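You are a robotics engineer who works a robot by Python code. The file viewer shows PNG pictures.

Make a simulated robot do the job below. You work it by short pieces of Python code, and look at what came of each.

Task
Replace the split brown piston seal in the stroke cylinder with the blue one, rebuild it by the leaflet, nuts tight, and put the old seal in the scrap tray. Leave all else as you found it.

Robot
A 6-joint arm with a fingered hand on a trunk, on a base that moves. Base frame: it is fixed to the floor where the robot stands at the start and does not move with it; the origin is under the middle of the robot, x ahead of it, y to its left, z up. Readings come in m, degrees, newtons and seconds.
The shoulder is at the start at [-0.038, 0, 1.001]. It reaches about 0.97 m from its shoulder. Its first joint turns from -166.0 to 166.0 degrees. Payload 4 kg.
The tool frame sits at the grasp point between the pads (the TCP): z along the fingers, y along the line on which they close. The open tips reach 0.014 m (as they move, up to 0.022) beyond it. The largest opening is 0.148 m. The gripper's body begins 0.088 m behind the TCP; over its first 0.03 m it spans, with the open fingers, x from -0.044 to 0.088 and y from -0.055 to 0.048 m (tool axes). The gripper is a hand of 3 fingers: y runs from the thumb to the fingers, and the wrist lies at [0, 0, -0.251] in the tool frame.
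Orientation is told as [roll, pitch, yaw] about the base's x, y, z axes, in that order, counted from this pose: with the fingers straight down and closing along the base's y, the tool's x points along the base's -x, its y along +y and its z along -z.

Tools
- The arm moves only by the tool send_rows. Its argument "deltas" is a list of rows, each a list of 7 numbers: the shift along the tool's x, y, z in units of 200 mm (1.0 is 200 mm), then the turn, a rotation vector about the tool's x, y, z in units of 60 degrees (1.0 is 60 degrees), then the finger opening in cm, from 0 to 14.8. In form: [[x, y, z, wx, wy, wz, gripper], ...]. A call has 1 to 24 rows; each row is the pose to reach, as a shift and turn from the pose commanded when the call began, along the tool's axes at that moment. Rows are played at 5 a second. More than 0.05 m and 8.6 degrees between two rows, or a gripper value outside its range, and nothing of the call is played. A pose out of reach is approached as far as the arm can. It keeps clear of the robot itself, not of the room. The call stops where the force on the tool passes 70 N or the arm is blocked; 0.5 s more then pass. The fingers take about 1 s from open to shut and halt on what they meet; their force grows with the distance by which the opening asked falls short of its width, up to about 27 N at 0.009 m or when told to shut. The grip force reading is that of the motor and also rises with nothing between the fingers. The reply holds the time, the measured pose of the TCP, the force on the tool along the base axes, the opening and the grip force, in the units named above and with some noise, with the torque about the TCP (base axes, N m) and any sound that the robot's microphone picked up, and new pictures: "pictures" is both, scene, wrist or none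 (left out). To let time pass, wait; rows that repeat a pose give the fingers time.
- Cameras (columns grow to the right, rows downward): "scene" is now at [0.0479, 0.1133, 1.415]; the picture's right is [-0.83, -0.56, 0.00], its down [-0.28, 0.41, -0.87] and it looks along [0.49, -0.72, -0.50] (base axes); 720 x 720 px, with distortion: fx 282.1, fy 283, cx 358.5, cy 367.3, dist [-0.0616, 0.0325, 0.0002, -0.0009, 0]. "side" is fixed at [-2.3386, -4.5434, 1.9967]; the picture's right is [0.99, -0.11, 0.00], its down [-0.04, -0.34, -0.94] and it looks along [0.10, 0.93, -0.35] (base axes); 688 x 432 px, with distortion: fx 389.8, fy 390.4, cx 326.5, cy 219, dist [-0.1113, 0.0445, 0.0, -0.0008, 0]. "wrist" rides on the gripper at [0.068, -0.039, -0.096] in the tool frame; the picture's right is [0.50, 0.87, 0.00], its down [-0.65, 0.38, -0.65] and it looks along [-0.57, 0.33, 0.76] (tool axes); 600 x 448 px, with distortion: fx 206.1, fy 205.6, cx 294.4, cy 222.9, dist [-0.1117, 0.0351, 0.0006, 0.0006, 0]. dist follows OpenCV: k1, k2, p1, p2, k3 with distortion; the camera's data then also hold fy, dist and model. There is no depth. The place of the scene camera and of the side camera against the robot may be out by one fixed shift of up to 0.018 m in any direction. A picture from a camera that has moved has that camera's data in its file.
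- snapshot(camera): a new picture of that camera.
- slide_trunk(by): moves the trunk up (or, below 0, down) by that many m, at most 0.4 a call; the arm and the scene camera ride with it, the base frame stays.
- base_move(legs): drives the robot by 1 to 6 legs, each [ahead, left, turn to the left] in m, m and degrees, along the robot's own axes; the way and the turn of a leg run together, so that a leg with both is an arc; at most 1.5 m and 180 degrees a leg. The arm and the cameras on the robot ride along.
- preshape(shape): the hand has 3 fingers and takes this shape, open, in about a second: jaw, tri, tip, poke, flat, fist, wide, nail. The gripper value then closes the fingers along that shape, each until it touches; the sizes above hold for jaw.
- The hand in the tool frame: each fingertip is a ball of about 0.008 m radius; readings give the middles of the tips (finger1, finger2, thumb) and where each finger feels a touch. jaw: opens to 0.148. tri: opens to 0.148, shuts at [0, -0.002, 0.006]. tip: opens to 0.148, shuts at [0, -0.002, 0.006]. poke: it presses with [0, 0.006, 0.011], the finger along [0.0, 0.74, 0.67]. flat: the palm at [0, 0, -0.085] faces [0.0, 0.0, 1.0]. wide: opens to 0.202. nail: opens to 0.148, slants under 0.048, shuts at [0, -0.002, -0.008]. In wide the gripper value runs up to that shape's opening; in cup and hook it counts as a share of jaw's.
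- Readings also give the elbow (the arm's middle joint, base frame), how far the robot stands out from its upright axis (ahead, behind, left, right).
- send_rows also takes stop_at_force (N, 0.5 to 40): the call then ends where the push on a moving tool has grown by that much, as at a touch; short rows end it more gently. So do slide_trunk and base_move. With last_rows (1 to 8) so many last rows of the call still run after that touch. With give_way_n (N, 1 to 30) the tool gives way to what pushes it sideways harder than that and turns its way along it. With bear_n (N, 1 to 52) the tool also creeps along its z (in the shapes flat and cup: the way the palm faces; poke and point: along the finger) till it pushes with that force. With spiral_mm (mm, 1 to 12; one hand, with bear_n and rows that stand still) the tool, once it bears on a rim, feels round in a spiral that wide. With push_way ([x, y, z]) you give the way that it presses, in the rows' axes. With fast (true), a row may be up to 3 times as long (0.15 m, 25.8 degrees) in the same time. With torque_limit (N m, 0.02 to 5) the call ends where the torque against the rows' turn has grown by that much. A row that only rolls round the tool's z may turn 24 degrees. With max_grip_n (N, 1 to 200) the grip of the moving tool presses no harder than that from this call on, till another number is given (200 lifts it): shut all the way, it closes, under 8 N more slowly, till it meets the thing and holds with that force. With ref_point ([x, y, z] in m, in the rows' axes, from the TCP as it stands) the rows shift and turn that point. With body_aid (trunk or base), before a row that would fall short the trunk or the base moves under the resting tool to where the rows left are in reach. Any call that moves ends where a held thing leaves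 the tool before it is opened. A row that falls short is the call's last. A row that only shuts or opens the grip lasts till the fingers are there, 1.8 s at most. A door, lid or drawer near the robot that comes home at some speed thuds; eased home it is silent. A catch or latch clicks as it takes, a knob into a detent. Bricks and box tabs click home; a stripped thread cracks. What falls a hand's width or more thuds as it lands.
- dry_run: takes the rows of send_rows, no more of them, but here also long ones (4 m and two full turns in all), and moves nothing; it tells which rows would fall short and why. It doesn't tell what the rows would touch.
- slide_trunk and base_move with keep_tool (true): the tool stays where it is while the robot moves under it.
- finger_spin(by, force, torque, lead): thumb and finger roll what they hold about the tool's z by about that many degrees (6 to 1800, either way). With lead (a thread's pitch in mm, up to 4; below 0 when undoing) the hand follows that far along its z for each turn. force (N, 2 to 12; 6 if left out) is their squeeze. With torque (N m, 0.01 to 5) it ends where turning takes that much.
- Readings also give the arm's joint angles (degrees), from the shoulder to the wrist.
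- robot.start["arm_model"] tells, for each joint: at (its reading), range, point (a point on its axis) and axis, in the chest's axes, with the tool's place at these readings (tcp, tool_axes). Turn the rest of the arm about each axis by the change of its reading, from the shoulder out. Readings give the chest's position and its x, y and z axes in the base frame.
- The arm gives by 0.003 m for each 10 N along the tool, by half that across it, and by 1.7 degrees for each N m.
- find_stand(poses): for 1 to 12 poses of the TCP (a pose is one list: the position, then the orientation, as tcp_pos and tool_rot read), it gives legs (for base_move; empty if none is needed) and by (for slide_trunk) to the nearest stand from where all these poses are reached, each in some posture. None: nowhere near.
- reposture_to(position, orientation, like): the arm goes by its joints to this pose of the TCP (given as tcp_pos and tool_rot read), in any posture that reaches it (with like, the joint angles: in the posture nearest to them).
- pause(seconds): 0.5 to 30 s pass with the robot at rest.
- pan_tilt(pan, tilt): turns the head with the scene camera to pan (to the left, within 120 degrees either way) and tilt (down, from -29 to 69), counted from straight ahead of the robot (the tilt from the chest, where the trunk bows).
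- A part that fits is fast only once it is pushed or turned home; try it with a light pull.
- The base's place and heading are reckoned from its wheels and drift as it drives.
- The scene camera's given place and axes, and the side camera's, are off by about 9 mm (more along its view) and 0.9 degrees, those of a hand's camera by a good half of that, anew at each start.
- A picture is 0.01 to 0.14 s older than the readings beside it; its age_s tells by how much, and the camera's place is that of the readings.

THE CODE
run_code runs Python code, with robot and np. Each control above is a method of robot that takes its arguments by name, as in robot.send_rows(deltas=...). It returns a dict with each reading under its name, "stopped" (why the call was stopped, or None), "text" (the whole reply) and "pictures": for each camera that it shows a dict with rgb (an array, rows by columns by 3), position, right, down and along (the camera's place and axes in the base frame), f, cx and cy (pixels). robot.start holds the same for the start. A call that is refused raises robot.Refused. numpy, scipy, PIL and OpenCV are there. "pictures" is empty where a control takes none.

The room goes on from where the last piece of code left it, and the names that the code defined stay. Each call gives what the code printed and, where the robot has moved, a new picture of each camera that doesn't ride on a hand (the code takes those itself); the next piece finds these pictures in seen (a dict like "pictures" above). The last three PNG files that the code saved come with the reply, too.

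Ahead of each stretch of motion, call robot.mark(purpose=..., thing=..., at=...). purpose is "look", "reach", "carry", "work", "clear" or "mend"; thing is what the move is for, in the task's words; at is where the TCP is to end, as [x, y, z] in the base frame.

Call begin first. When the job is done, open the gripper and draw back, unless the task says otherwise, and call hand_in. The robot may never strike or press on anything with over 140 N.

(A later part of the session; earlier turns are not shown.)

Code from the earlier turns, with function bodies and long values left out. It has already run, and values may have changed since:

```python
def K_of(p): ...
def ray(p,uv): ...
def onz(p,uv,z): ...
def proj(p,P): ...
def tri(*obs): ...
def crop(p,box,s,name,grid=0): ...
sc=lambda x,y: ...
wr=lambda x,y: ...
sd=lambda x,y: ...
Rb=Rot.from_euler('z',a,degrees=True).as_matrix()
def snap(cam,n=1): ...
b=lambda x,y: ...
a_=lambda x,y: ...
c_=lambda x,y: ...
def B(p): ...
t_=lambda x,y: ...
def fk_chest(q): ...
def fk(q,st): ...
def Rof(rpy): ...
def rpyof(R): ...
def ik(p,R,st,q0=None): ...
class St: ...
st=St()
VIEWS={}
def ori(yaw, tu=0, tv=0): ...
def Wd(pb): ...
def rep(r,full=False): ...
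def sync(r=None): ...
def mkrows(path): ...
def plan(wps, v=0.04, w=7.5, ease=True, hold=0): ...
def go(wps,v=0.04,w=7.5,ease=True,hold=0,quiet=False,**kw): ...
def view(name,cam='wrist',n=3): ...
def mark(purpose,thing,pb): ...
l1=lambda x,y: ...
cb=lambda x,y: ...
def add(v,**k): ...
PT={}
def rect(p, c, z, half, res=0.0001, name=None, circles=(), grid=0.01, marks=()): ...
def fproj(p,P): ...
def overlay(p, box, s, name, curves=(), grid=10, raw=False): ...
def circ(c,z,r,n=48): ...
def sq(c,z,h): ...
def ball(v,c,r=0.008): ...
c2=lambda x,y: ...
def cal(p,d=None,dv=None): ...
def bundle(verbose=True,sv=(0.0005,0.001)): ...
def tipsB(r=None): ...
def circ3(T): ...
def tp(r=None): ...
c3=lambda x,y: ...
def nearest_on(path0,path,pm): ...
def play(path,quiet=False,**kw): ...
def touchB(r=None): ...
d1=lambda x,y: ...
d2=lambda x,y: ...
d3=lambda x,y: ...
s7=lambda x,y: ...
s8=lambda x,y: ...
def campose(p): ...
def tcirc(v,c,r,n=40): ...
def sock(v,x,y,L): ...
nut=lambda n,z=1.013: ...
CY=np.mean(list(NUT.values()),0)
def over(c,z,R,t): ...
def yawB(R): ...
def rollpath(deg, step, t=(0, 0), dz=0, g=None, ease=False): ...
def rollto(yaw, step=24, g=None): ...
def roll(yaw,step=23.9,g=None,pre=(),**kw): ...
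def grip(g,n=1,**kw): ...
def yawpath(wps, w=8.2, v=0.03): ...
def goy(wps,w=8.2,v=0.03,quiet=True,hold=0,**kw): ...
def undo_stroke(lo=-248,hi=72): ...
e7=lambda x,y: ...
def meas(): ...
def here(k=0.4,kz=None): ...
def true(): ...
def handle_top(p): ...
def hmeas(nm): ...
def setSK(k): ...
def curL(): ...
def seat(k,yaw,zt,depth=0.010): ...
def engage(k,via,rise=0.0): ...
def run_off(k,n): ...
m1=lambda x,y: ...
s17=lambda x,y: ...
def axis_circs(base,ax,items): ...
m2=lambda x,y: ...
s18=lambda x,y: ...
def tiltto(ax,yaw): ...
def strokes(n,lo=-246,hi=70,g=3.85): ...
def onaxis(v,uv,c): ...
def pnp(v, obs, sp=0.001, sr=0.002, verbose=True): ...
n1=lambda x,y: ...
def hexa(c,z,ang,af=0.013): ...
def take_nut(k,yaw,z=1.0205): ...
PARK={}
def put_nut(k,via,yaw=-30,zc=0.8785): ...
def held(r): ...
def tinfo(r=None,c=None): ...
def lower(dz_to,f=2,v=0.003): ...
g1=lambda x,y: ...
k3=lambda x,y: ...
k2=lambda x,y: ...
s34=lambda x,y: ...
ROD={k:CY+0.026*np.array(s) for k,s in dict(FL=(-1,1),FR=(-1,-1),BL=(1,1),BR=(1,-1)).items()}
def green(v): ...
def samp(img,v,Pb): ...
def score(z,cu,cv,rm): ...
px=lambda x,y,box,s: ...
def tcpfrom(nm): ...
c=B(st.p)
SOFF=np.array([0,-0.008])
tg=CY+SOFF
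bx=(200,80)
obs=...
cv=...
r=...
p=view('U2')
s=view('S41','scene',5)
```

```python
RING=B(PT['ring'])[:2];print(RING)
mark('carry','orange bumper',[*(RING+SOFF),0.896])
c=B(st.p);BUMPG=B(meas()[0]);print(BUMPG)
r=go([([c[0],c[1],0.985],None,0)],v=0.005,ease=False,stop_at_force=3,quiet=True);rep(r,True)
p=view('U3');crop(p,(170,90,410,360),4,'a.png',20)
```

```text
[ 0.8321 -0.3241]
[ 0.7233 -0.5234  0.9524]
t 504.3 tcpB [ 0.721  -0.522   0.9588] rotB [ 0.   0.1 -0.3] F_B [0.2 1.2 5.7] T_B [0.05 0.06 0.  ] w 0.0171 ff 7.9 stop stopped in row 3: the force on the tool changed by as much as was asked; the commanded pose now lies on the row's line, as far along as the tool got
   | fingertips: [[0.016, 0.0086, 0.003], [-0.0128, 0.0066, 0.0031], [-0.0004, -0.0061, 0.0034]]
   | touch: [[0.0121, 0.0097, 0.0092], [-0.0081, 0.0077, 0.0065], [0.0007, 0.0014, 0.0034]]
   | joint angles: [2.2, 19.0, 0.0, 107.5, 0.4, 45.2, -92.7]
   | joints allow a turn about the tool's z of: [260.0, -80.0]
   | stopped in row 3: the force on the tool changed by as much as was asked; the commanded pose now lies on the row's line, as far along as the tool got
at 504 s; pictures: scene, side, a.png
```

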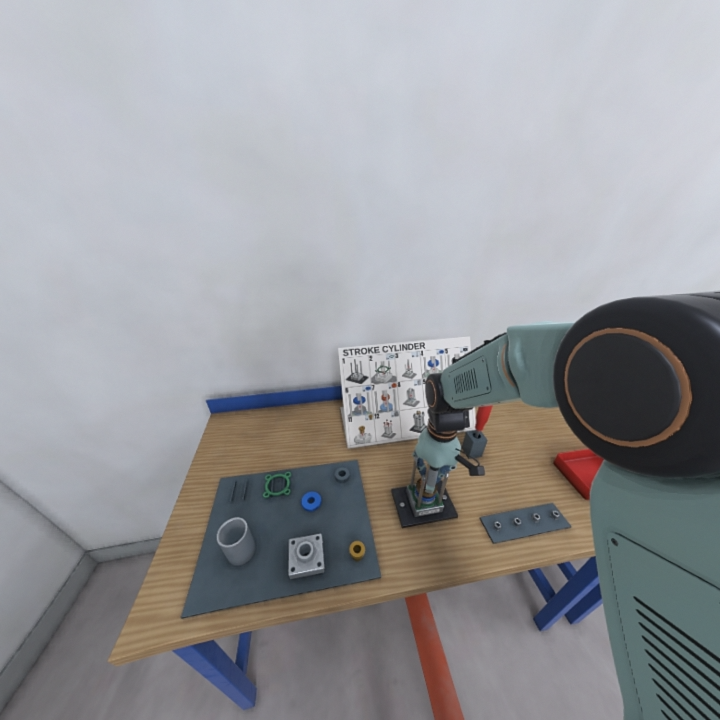

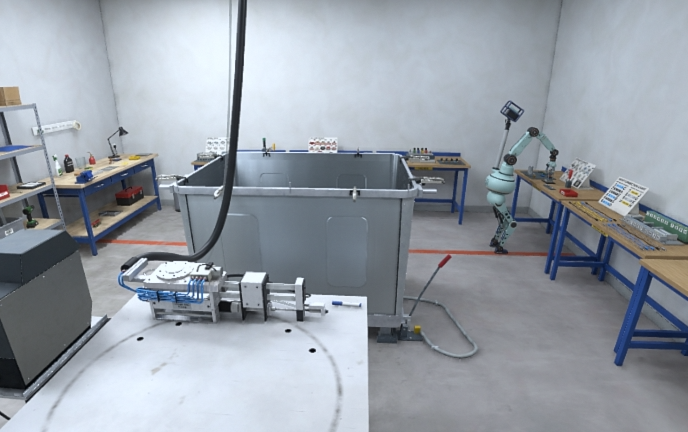

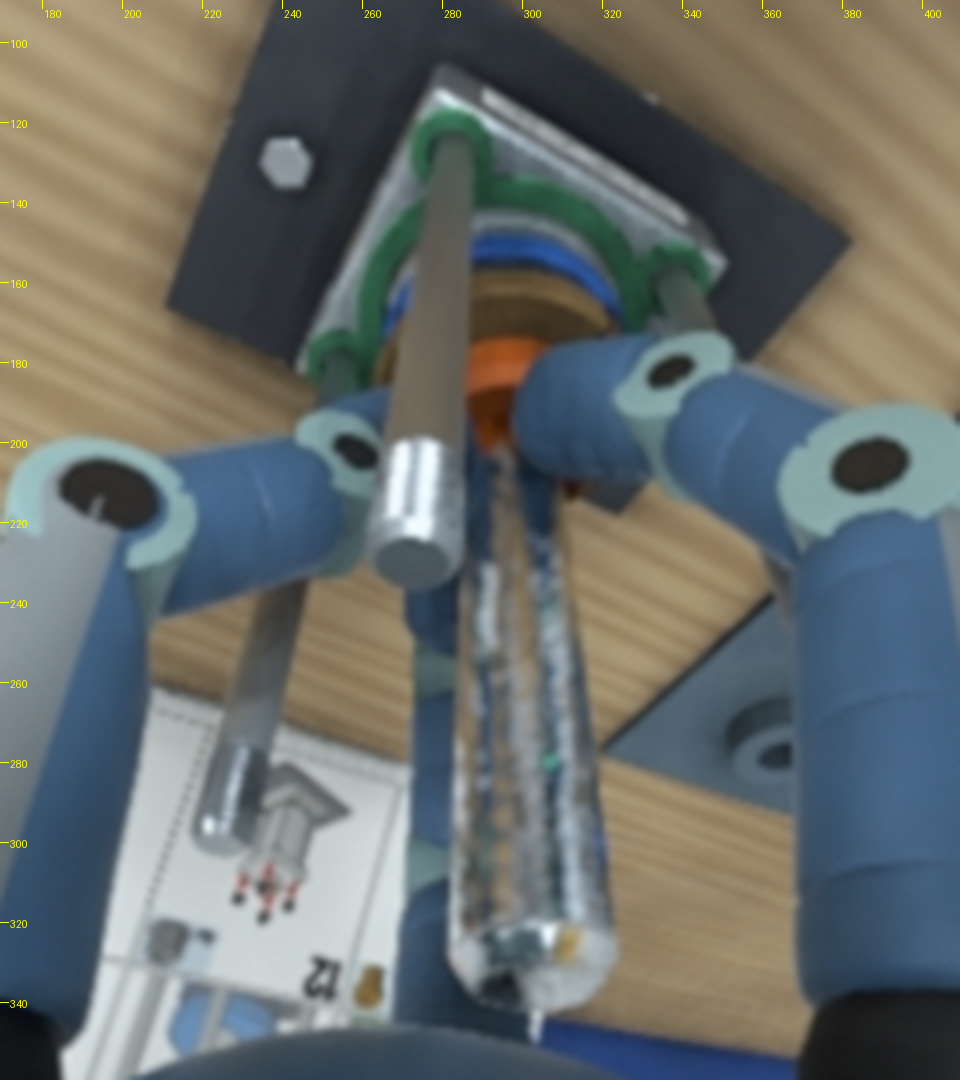

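```python
bx=(170,90)
pnp('U2',[('boltR',px(281,173,bx,4)),('plFL',px(866,256,bx,4)),('plBR',px(156,319,bx,4)),('matBR',px(604,767,bx,4)),('ring',px(787,773,bx,4)),('plBL',px(623,534,bx,4))],sp=0.002,sr=0.003);print(tcpfrom('U2'))
pnp('U3',[('boltR',px(287,162,bx,4)),('plFL',px(853,241,bx,4)),('plBR',px(163,305,bx,4)),('matBR',px(601,749,bx,4)),('ring',px(779,755,bx,4)),('plBL',px(620,515,bx,4))],sp=0.002,sr=0.003);print(tcpfrom('U3'))
def profile(nm,col,rows):
    q=cal(nm);im=q['rgb']
    cp=B(q['position']);d=cp[:2]-CY;d/=np.linalg.norm(d)
    for rad in (0.0245,0.0165):
        zs=np.arange(0.895,0.96,0.0025);P=np.c_[np.outer(np.ones_like(zs),CY+d*rad),zs]
        uv=fproj(q,P@Rb.T);print(nm,rad,' '.join('%.4f:%.1f'%(z,u[1]) for z,u in zip(zs,uv)),'col',uv[:,0].mean().round(1))
    for y in rows: print(y,im[y,col-2:col+3].mean(0).round(0))
profile('U2',296,range(144,204))
crop(VIEWS['U2'],(262,140,332,225),12,'a.png',10)
crop(VIEWS['U3'],(262,135,332,220),12,'b.png',10)
```

```text
U2 dv [ 0.8 -2.3  0.4] [-0.31  0.33 -0.07] res [[0.0, 0.6], [-0.1, -0.2], [0.1, -0.3], [0.1, 0.6], [0.3, 0.3], [-0.3, -0.6]]
(array([ 0.723 , -0.5238,  0.9509]), array([0.1079, 0.0331, 0.1091]))
U3 dv [-0.4 -1.6  1. ] [-0.24  0.22 -0.03] res [[-0.1, 0.3], [-0.1, -0.0], [0.4, -0.6], [0.1, 0.7], [0.8, 0.1], [-0.7, -0.4]]
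(array([ 0.723 , -0.5235,  0.9589]), array([0.1704, 0.0151, 0.1009]))
U2 0.0245 0.8950:145.4 0.8975:146.5 0.9000:147.7 0.9025:148.9 0.9050:150.2 0.9075:151.5 0.9100:152.8 0.9125:154.1 0.9150:155.5 0.9175:157.0 0.9200:158.4 0.9225:160.0 0.9250:161.5 0.9275:163.1 0.9300:164.8 0.9325:166.5 0.9350:168.3 0.9375:170.1 0.9400:172.0 0.9425:173.9 0.9450:175.9 0.9475:178.0 0.9500:180.1 0.9525:182.4 0.9550:184.7 0.9575:187.1 col 295.8
U2 0.0165 0.8950:155.2 0.8975:156.5 0.9000:157.7 0.9025:159.0 0.9050:160.4 0.9075:161.8 0.9100:163.2 0.9125:164.6 0.9150:166.1 0.9175:167.7 0.9200:169.2 0.9225:170.9 0.9250:172.5 0.9275:174.2 0.9300:176.0 0.9325:177.8 0.9350:179.7 0.9375:181.6 0.9400:183.6 0.9425:185.7 0.9450:187.8 0.9475:190.0 0.9500:192.2 0.9525:194.6 0.9550:197.0 0.9575:199.5 col 296.3
144 [40. 67. 57.]
145 [59. 80. 76.]
146 [79. 94. 96.]
147 [ 96. 109. 114.]
148 [109. 122. 128.]
149 [108. 120. 128.]
150 [ 96. 108. 117.]
151 [ 80.  93. 108.]
152 [ 64.  83. 110.]
153 [ 48.  74. 116.]
154 [ 37.  69. 125.]
155 [ 36.  73. 135.]
156 [ 40.  77. 140.]
157 [ 39.  71. 127.]
158 [33. 56. 98.]
159 [29. 43. 68.]
160 [35. 41. 52.]
161 [48. 47. 46.]
162 [65. 58. 49.]
163 [79. 68. 50.]
164 [85. 71. 49.]
165 [86. 71. 47.]
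166 [89. 74. 49.]
167 [96. 80. 56.]
168 [93. 78. 55.]
169 [81. 66. 44.]
170 [71. 57. 36.]
171 [68. 55. 35.]
172 [67. 55. 35.]
173 [66. 54. 35.]
174 [64. 52. 34.]
175 [62. 51. 32.]
176 [59. 47. 30.]
177 [57. 45. 28.]
178 [58. 43. 26.]
179 [69. 45. 24.]
180 [91. 52. 25.]
181 [112.  60.  26.]
182 [124.  63.  24.]
183 [128.  63.  23.]
184 [130.  64.  23.]
185 [132.  65.  24.]
186 [136.  68.  28.]
187 [145.  75.  37.]
188 [154.  83.  47.]
189 [156.  86.  50.]
190 [155.  85.  50.]
191 [152.  85.  49.]
192 [143.  77.  43.]
193 [129.  67.  33.]
194 [118.  59.  26.]
195 [110.  55.  23.]
196 [107.  54.  22.]
197 [104.  52.  20.]
198 [103.  51.  20.]
199 [98. 49. 18.]
200 [88. 42. 12.]
201 [80. 35.  5.]
202 [80. 36.  4.]
203 [87. 40.  6.]
at 504 s; pictures: a.png, b.png
```

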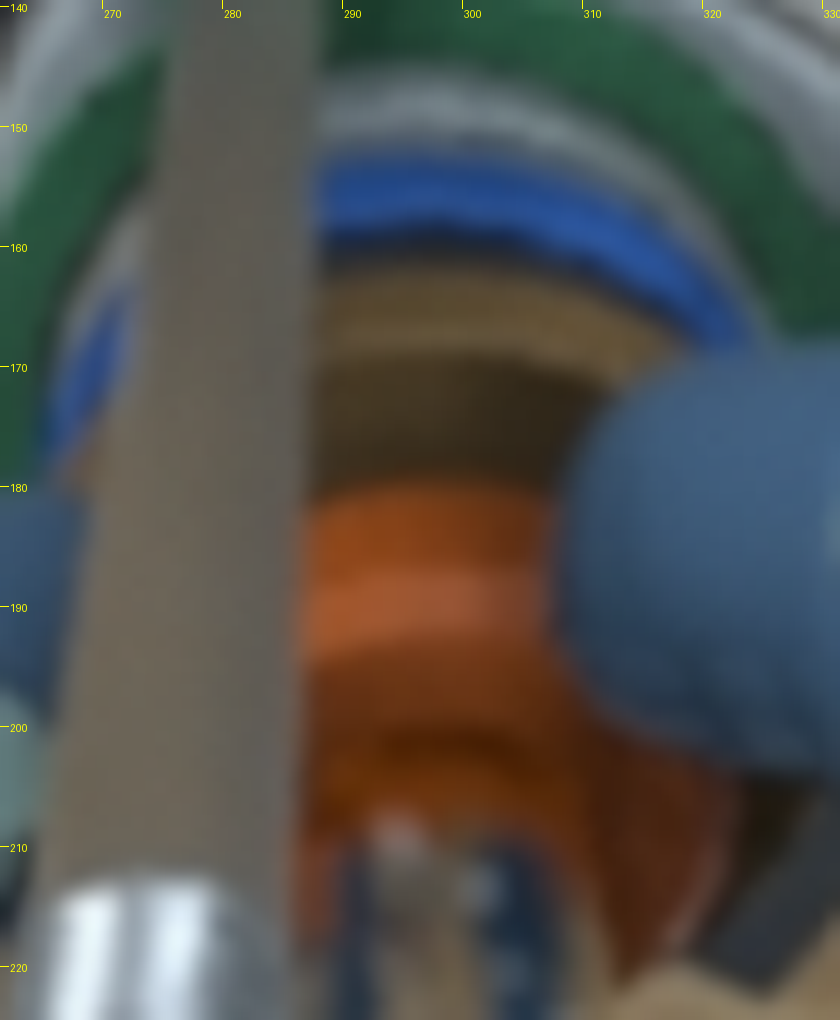

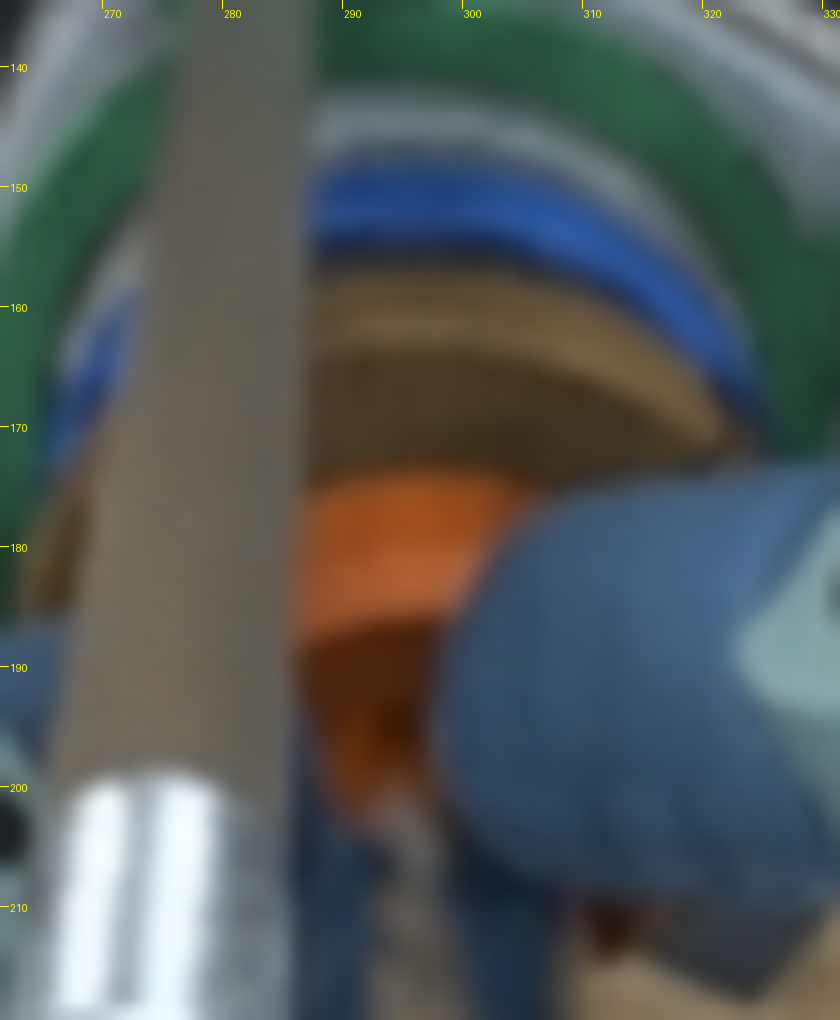

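```python
mark('mend','orange bumper',[*tg,0.9475])
r=grip(6.4,2);rep(r)
st.p=Wd([0.7226,-0.5230,0.9592])
r=go([([*tg,0.950],ori(0),6.4),([*tg,0.937],ori(0),6.4)],v=0.0025,ease=False,stop_at_force=1.5,quiet=True);rep(r,True);true()
p=view('U4');crop(p,(170,90,410,360),4,'a.png',20)
```

```text
t 506.1 tcpB [ 0.721  -0.5221  0.9588] rotB [-0.1  0.1 -0.3] F_B [ 0.1  0.1 -0.1] T_B [0.02 0.   0.02] w 0.0644 ff 0.1 stop None
   | mean force: [-0.15, -0.21, 0.68]
   | joints allow a turn about the tool's z of: [260.0, -80.0]
t 508.2 tcpB [ 0.7218 -0.5222  0.9431] rotB [-0.1  0.1 -0.3] F_B [ 0.3 -0.   1.1] T_B [ 0.02  0.01 -0.03] w 0.0637 ff 0.1 stop stopped in row 8: the force on the tool changed by as much as was asked; the commanded pose now lies on the row's line, as far along as the tool got
   | fingertips: [[0.0338, 0.0193, 0.0063], [-0.0339, 0.0198, 0.0051], [0.0002, -0.0396, 0.0063]]
   | joint angles: [2.1, 20.5, 0.0, 108.3, 0.3, 42.9, -92.6]
   | joints allow a turn about the tool's z of: [260.0, -80.0]
   | stopped in row 8: the force on the tool changed by as much as was asked; the commanded pose now lies on the row's line, as far along as the tool got
   meas [ 0.7227 -0.5227  0.9439] [-0.1   0.11 -0.17] cmd [ 0.7215 -0.5224  0.9431]
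at 508 s; pictures: scene, side, a.png
```

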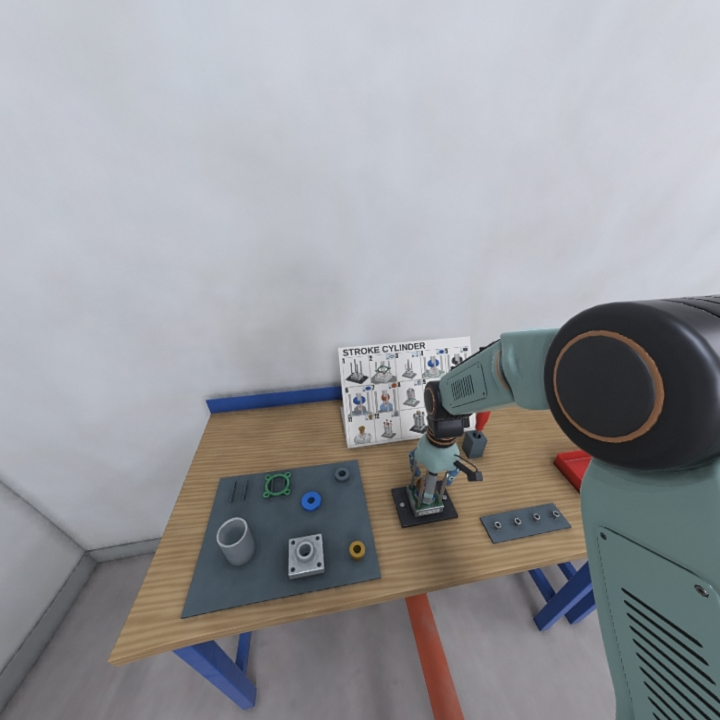

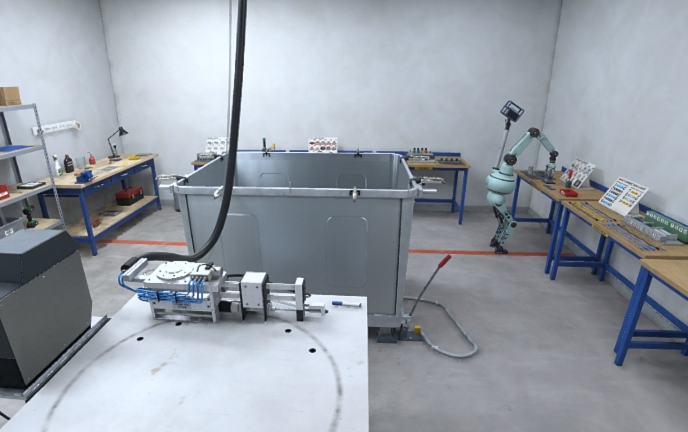

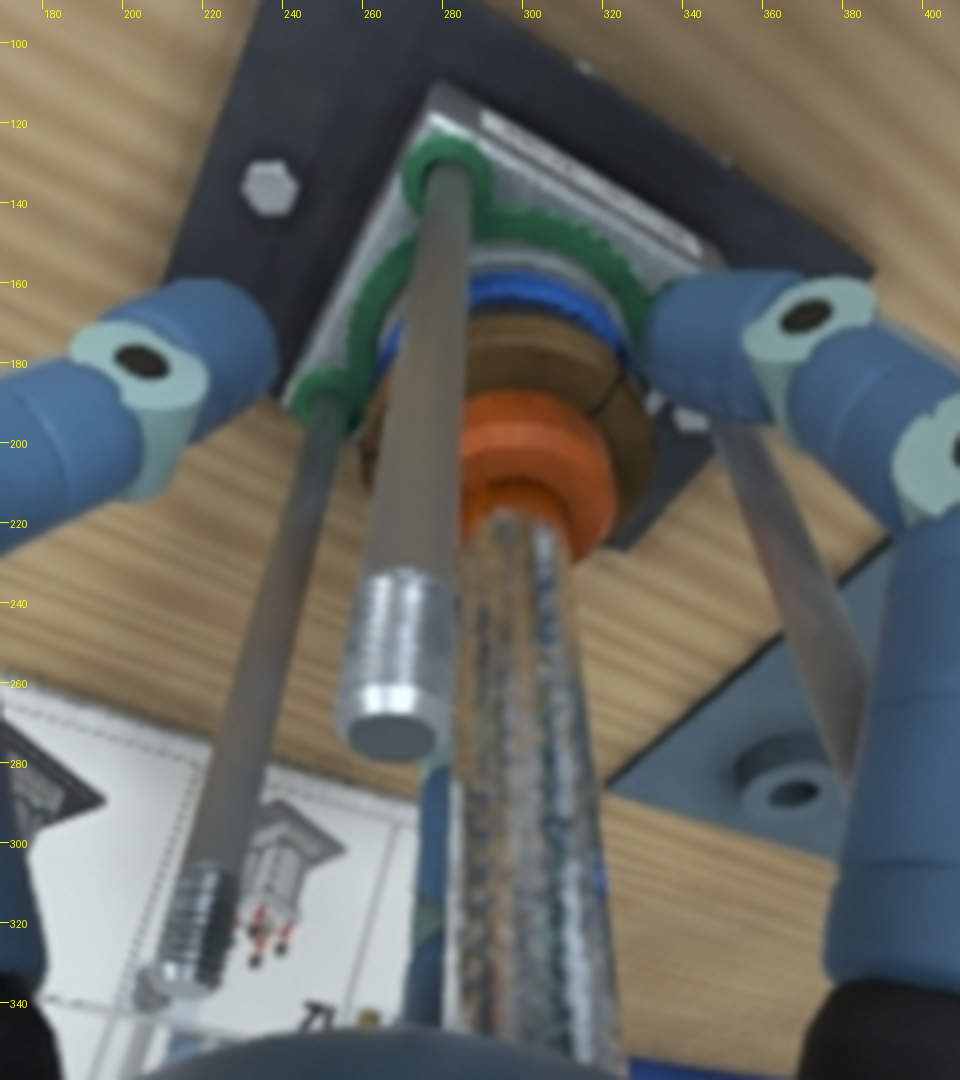

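```python
c=B(st.p)
r=go([([c[0]-0.0005,c[1]+0.0005,c[2]+0.0047],None,5.6)],v=0.005,ease=False,quiet=True,max_grip_n=6)
r=grip(0,3,max_grip_n=6);rep(r,True);tinfo(r)
p=view('U5');crop(p,(230,130,370,250),7,'a.png',20)
```

```text
t 511.0 tcpB [ 0.7196 -0.5229  0.9495] rotB [-0.1  0.1 -0.3] F_B [ 0.6 -0.5  3.6] T_B [ 0.02  0.   -0.01] w 0.0251 ff 4.9 stop None
   | mean force: [-0.04, 0.48, 2.08]
   | fingertips: [[0.0235, 0.0139, 0.0062], [-0.0251, 0.0141, 0.006], [0.0, -0.0144, 0.006]]
   | touch: [[0.0222, 0.016, 0.0149], [-0.0227, 0.017, 0.0141], [-0.0021, -0.0131, 0.014]]
   | joint angles: [2.1, 19.8, 0.0, 108.4, 0.2, 43.6, -92.5]
   | joints allow a turn about the tool's z of: [260.0, -80.0]
   tip r 0.0248 az  168 z 0.9441 | touch r 0.0241 az  163 z 0.9354
   tip r 0.0248 az   12 z 0.9442 | touch r 0.0233 az   20 z 0.9361
   tip r 0.0234 az  -92 z 0.9443 | touch r 0.0221 az  -87 z 0.9363
at 512 s; pictures: scene, side, a.png
```

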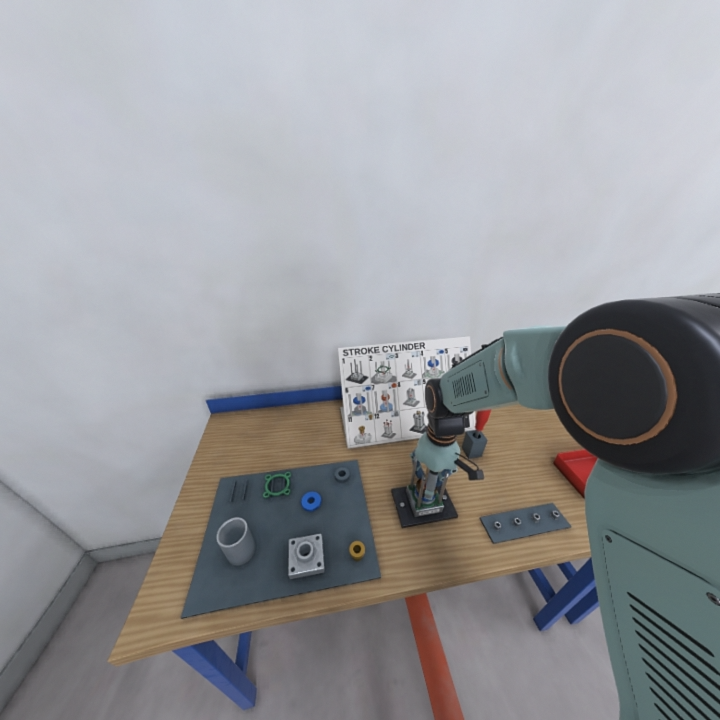

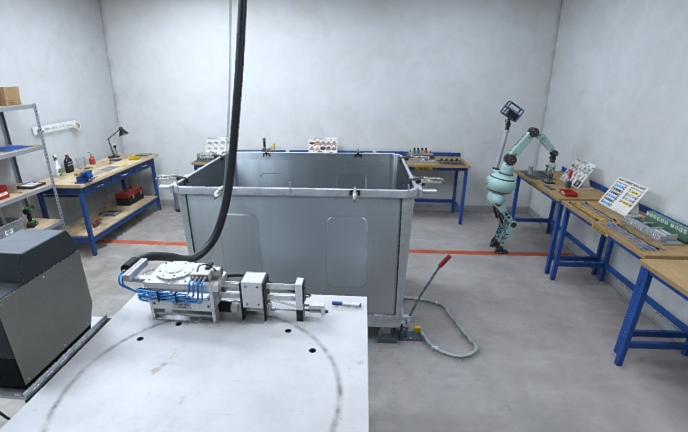

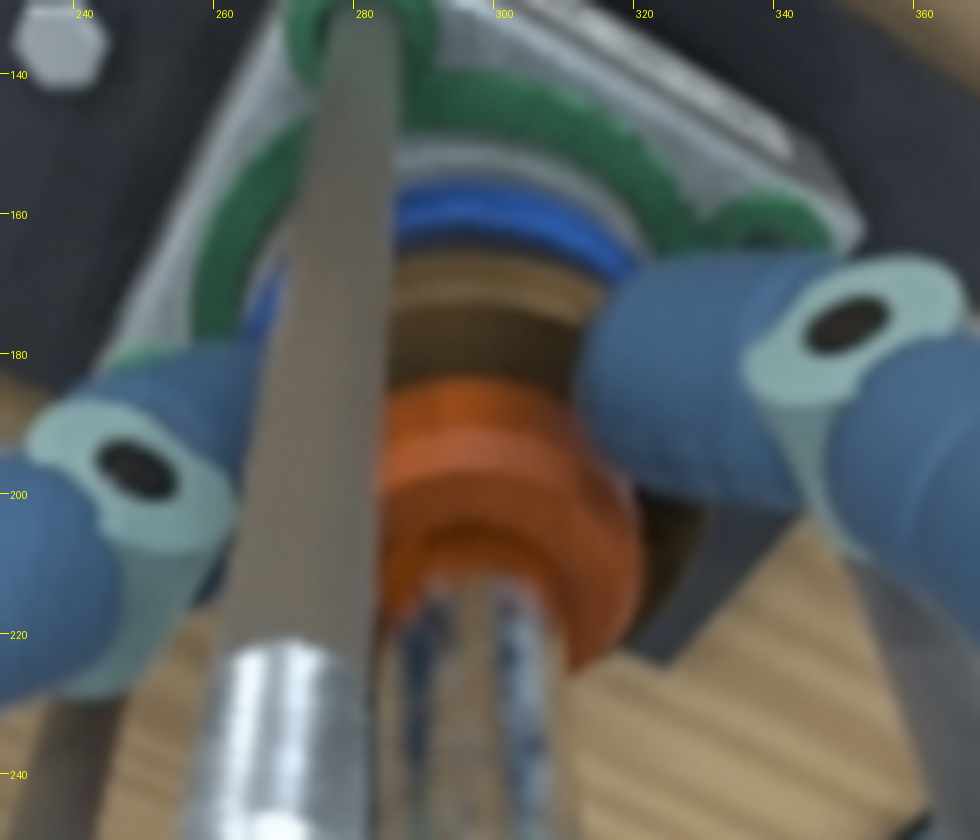

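```python
r=grip(0,2,max_grip_n=6);rep(r,True);tinfo(r)
mark('carry','orange bumper',[*(RING+SOFF),0.896])
c=B(st.p)
r=go([([c[0],c[1],c[2]+0.008],None,0)],v=0.002,ease=False,quiet=True);rep(r,True);tinfo(r)
p=view('U6');crop(p,(230,130,370,250),7,'a.png',20)
```

```text
t 512.2 tcpB [ 0.7195 -0.5227  0.9497] rotB [ 0.   0.1 -0.3] F_B [-0.  -0.5  4. ] T_B [ 0.06 -0.03 -0.01] w 0.026 ff 4.2 stop None
   | mean force: [-0.29, -0.22, 4.11]
   | fingertips: [[0.0235, 0.0128, 0.006], [-0.0248, 0.0135, 0.006], [0.0006, -0.0132, 0.0053]]
   | touch: [[0.0221, 0.0164, 0.0149], [-0.0216, 0.0148, 0.0132], [-0.0009, -0.0089, 0.0088]]
   | joint angles: [2.1, 19.8, 0.0, 108.4, 0.4, 43.6, -92.7]
   | joints allow a turn about the tool's z of: [260.0, -80.0]
   tip r 0.0247 az  170 z 0.9445 | touch r 0.0242 az  161 z 0.9356
   tip r 0.0244 az   11 z 0.9445 | touch r 0.0216 az   16 z 0.9373
   tip r 0.0220 az  -94 z 0.9452 | touch r 0.0177 az  -90 z 0.9417
t 513.5 tcpB [ 0.7214 -0.5231  0.9559] rotB [-0.1  0.1 -0.1] F_B [-0.6 -1.5  0.1] T_B [-0.04  0.01  0.01] w 0.0213 ff 2.5 stop None
   | fingertips: [[0.0188, 0.0096, 0.005], [-0.0192, 0.0101, 0.0049], [0.0001, -0.0092, 0.0036]]
   | touch: [[0.014, 0.0108, 0.0113], [-0.0142, 0.0116, 0.0108], [-0.0004, -0.0035, 0.0086]]
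   | joint angles: [2.1, 19.2, 0.0, 107.9, 0.2, 44.7, -92.5]
   | joints allow a turn about the tool's z of: [260.0, -80.0]
   tip r 0.0178 az  179 z 0.9517 | touch r 0.0131 az  173 z 0.9454
   tip r 0.0202 az    2 z 0.9517 | touch r 0.0154 az    9 z 0.9459
   tip r 0.0184 az  -87 z 0.9531 | touch r 0.0128 az  -84 z 0.9481
at 513 s; pictures: scene, side, a.png
```

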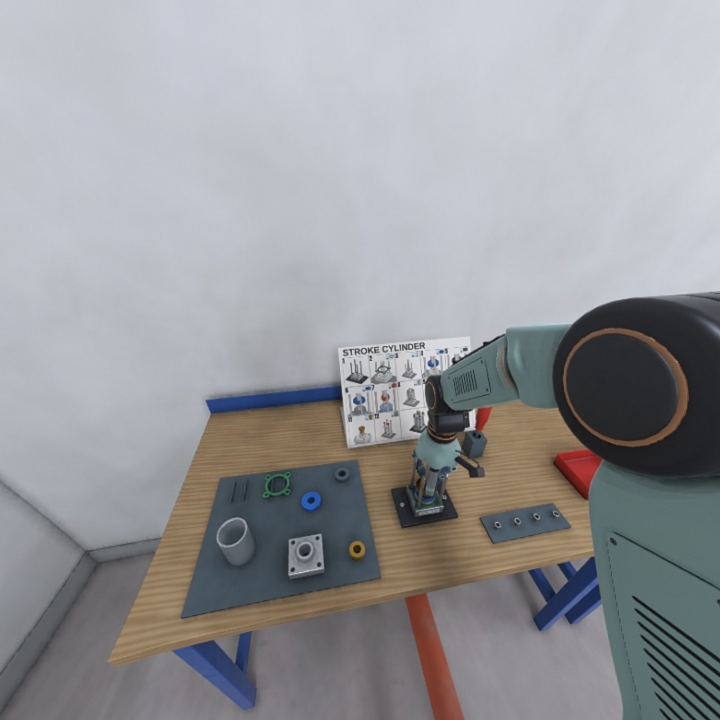

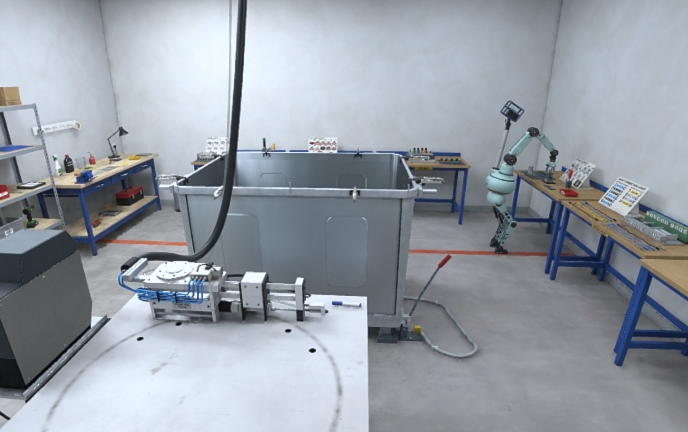

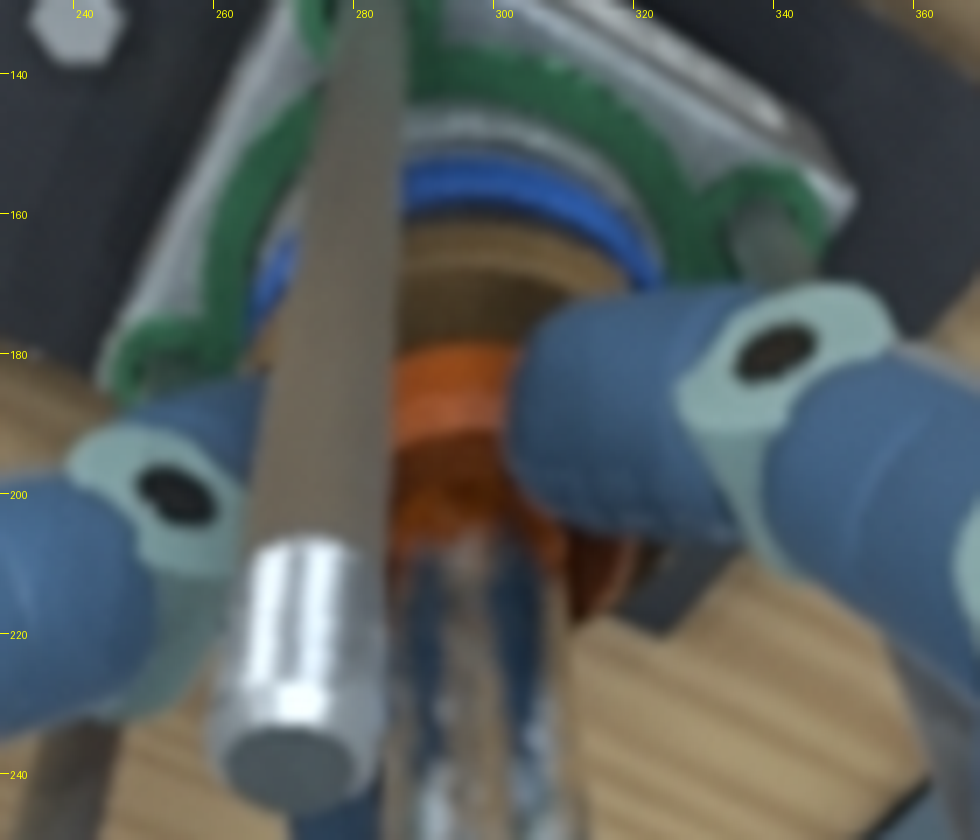

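```python
mark('mend','orange bumper',[*tg,0.949])
r=grip(4.6,2,max_grip_n=2.5);P,R=true()
here(0.6);c=B(st.p);print(c)
r=go([([*tg,0.9510],ori(0),4.6)],v=0.003,ease=False,quiet=True);rep(r,True);tinfo(r);true()
for i in range(3):
    r=grip(0,2,max_grip_n=2.5)
    if r.get('touch') and sum(t is not None for t in r['touch'])==3 and r['finger_force']>2: break
rep(r,True);tinfo(r)
```

```text
meas [ 0.723  -0.523   0.9565] [-0.11  0.1  -0.11] cmd [ 0.721  -0.5219  0.9558]
[ 0.7222 -0.5226  0.9562]
t 515.5 tcpB [ 0.7198 -0.5223  0.9512] rotB [-0.1  0.2 -0.2] F_B [-0.2 -0.2  0.6] T_B [0.01 0.02 0.01] w 0.0465 ff 0.0 stop None
   | fingertips: [[0.0266, 0.0152, 0.0065], [-0.027, 0.0157, 0.0059], [0.0002, -0.031, 0.0062]]
   | joint angles: [2.0, 19.6, 0.0, 108.3, 0.3, 43.9, -92.5]
   | joints allow a turn about the tool's z of: [260.0, -80.0]
   tip r 0.0281 az  166 z 0.9456
   tip r 0.0273 az   15 z 0.9460
   tip r 0.0394 az  -91 z 0.9459
   meas [ 0.7213 -0.5227  0.9523] [-0.1   0.24 -0.09] cmd [ 0.7215 -0.5224  0.951 ]
t 517.5 tcpB [ 0.7197 -0.5225  0.9512] rotB [ 0.   0.2 -0.1] F_B [-0.3 -0.6  0.1] T_B [0.   0.   0.01] w 0.0233 ff 2.2 stop None
   | mean force: [-0.08, -0.19, 0.16]
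   | fingertips: [[0.0209, 0.012, 0.0047], [-0.0211, 0.0126, 0.0051], [0.0007, -0.0123, 0.0065]]
   | touch: [[0.0133, 0.0108, 0.0066], [-0.0151, 0.0116, 0.0065], [0.0, -0.0058, 0.0061]]
   | joint angles: [2.0, 19.6, 0.0, 108.3, 0.2, 43.9, -92.5]
   | joints allow a turn about the tool's z of: [260.0, -80.0]
   tip r 0.0219 az  171 z 0.9474 | touch r 0.0142 az  170 z 0.9454
   tip r 0.0208 az   11 z 0.9468 | touch r 0.0147 az   12 z 0.9454
   tip r 0.0209 az  -94 z 0.9455 | touch r 0.0144 az  -93 z 0.9459
at 517 s; pictures: scene, side
```

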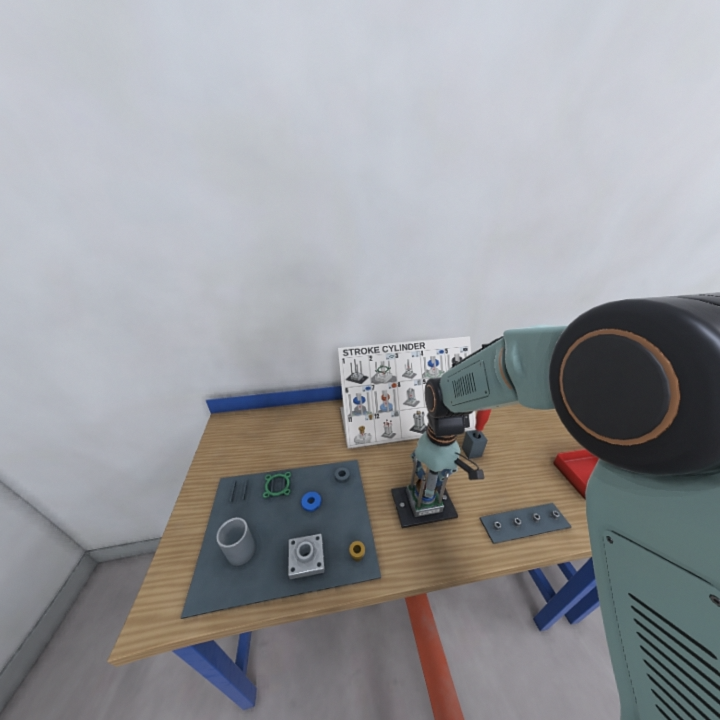

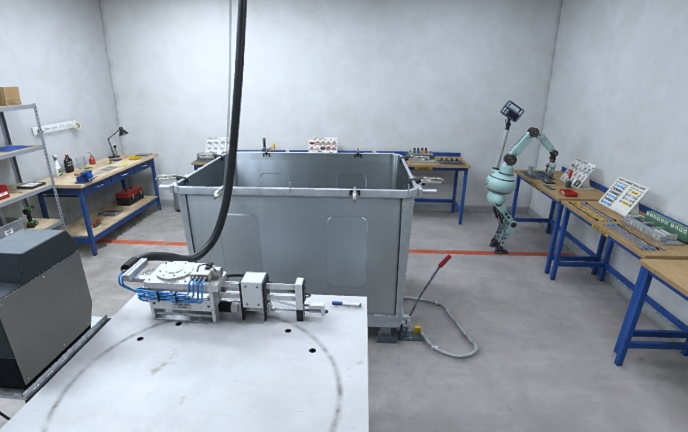

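```python
c=B(st.p)
r=go([([c[0],c[1],c[2]-0.0042],None,0)],v=0.0021,ease=False,hold=1,quiet=True);rep(r,True);tinfo(r)
r=grip(0,3,max_grip_n=12);rep(r,True);tinfo(r)
```

```text
t 518.3 tcpB [ 0.7196 -0.5214  0.9497] rotB [ 0.   0.1 -0.1] F_B [-1.6 -2.3  7.9] T_B [-0.03  0.04 -0.03] w 0.0231 ff 2.6 stop None
   | fingertips: [[0.0202, 0.0106, 0.0057], [-0.0211, 0.0126, 0.0051], [-0.0004, -0.0135, 0.0049]]
   | touch: [[0.0152, 0.0127, 0.0081], [-0.0154, 0.0118, 0.0058], [0.0003, -0.0092, 0.0095]]
   | joint angles: [2.0, 19.8, 0.0, 108.4, 0.2, 43.6, -92.4]
   | joints allow a turn about the tool's z of: [260.0, -80.0]
   tip r 0.0213 az  171 z 0.9448 | touch r 0.0169 az  162 z 0.9424
   tip r 0.0209 az   14 z 0.9454 | touch r 0.0152 az   17 z 0.9447
   tip r 0.0209 az  -91 z 0.9456 | touch r 0.0167 az  -94 z 0.9410
t 519.2 tcpB [ 0.7197 -0.5214  0.9493] rotB [ 0.   0.2 -0.1] F_B [-0.7 -2.5  8.1] T_B [ 0.    0.04 -0.03] w 0.0219 ff 12.1 stop None
   | mean force: [-1.33, -2.86, 7.41]
   | fingertips: [[0.0205, 0.0093, 0.0052], [-0.0209, 0.0111, 0.0054], [-0.0003, -0.0112, 0.0052]]
   | touch: [[0.0141, 0.0103, 0.0058], [-0.0149, 0.0108, 0.0047], [-0.0003, -0.0068, 0.0063]]
   | joint angles: [2.0, 19.9, 0.0, 108.3, 0.2, 43.6, -92.4]
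   | joints allow a turn about the tool's z of: [260.0, -80.0]
   tip r 0.0213 az  175 z 0.9450 | touch r 0.0151 az  169 z 0.9443
   tip r 0.0205 az   10 z 0.9446 | touch r 0.0145 az   13 z 0.9453
   tip r 0.0187 az  -91 z 0.9449 | touch r 0.0143 az  -92 z 0.9438
at 519 s; pictures: scene, side
```

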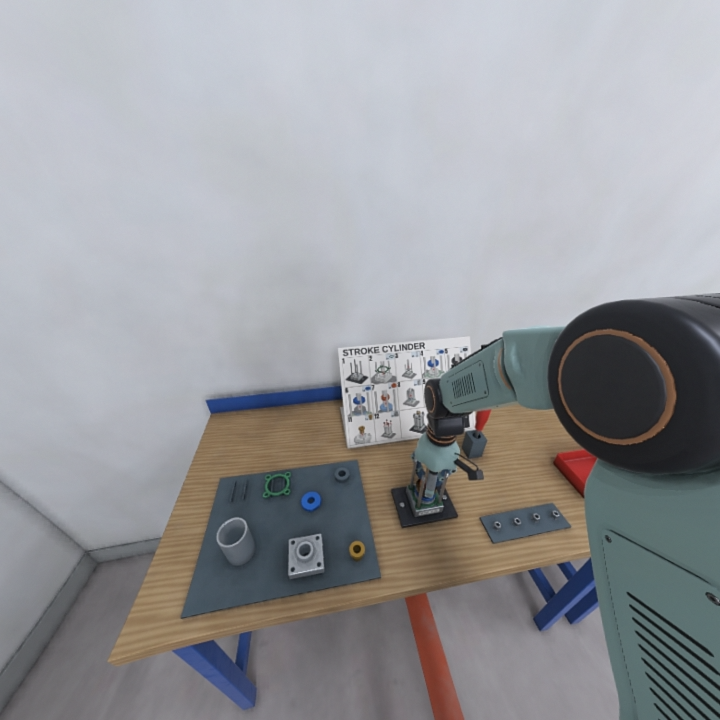

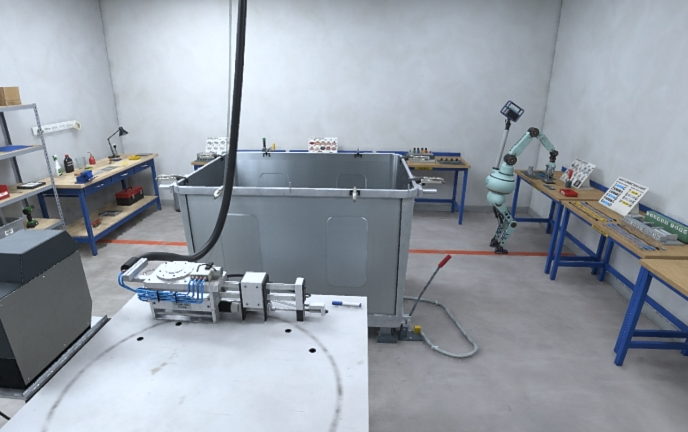

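```python
mark('carry','orange bumper',[*(RING+SOFF),0.896])
c=B(st.p)
r=go([([c[0],c[1]-0.0003,c[2]+0.0055],None,0)],v=0.0014,ease=False,hold=2,quiet=True);rep(r,True);tinfo(r)
p=view('U7');crop(p,(230,130,370,250),7,'a.png',20)
```

```text
t 521.2 tcpB [ 0.7204 -0.5229  0.9517] rotB [ 0.   0.2 -0.1] F_B [-0.1  0.8 -1.4] T_B [-0.05  0.01 -0.02] w 0.021 ff 12.1 stop None
   | mean force: [-0.06, 0.22, -0.21]
   | fingertips: [[0.0205, 0.0093, 0.0052], [-0.0209, 0.0111, 0.0054], [-0.0003, -0.0112, 0.0052]]
   | touch: [[0.0138, 0.0102, 0.0065], [-0.0148, 0.0111, 0.0058], [-0.0006, -0.0068, 0.005]]
   | joint angles: [2.1, 19.6, 0.0, 108.3, 0.2, 44.0, -92.5]
   | joints allow a turn about the tool's z of: [260.0, -80.0]
   tip r 0.0206 az  179 z 0.9474 | touch r 0.0139 az  175 z 0.9460
   tip r 0.0209 az    6 z 0.9470 | touch r 0.0149 az    8 z 0.9466
   tip r 0.0202 az  -89 z 0.9473 | touch r 0.0158 az  -88 z 0.9475
at 521 s; pictures: scene, side, a.png
```

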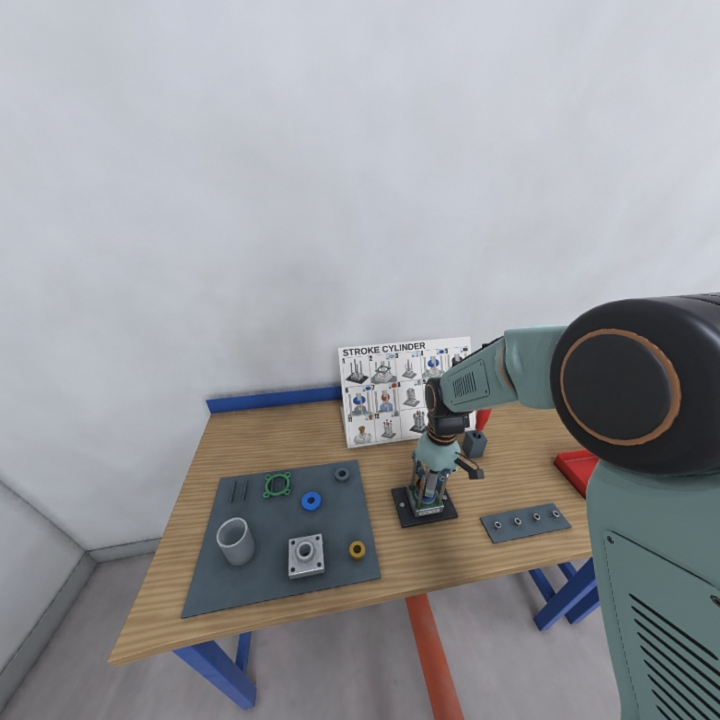

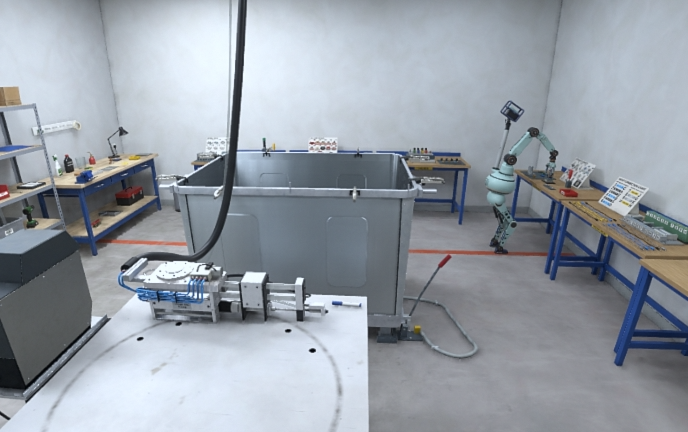

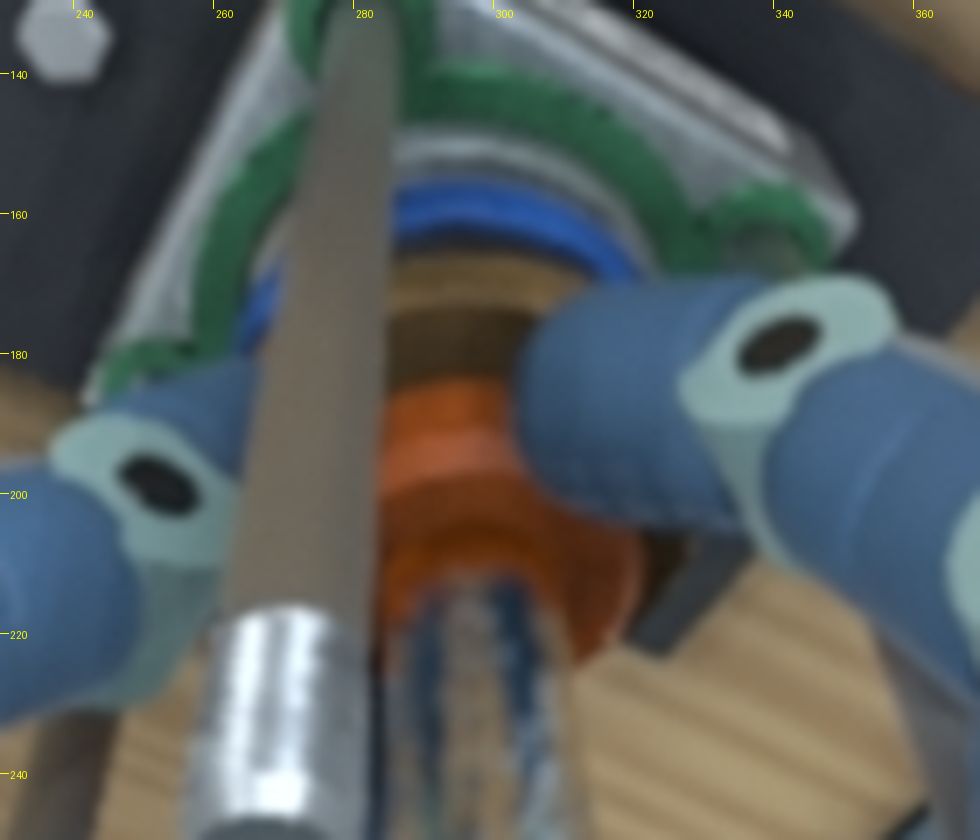

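```python
c=B(st.p)
r=go([([c[0],c[1],c[2]+0.010],None,0)],v=0.002,ease=False,hold=2,quiet=True);rep(r,True);tinfo(r)
p=view('U8');crop(p,(200,110,400,350),4.5,'a.png',20)
```

```text
t 523.4 tcpB [ 0.7192 -0.5219  0.9628] rotB [-0.3  0.  -0.3] F_B [-0.7 -1.3 -3.5] T_B [-0.    0.01  0.02] w 0.021 ff 12.2 stop None
   | mean force: [0.04, 0.29, -3.5]
   | fingertips: [[0.0205, 0.0093, 0.0052], [-0.02, 0.0109, 0.0047], [-0.0003, -0.0112, 0.0052]]
   | touch: [[0.0138, 0.0095, 0.0059], [-0.0146, 0.0108, 0.0059], [-0.0002, -0.0053, 0.0054]]
   | joint angles: [1.9, 18.5, 0.0, 107.8, 0.1, 45.5, -92.3]
   | joints allow a turn about the tool's z of: [260.0, -80.0]
   tip r 0.0218 az  176 z 0.9584 | touch r 0.0151 az  174 z 0.9577
   tip r 0.0190 az    8 z 0.9588 | touch r 0.0137 az   12 z 0.9576
   tip r 0.0192 az  -93 z 0.9585 | touch r 0.0134 az  -95 z 0.9582
at 523 s; pictures: scene, side, a.png
```

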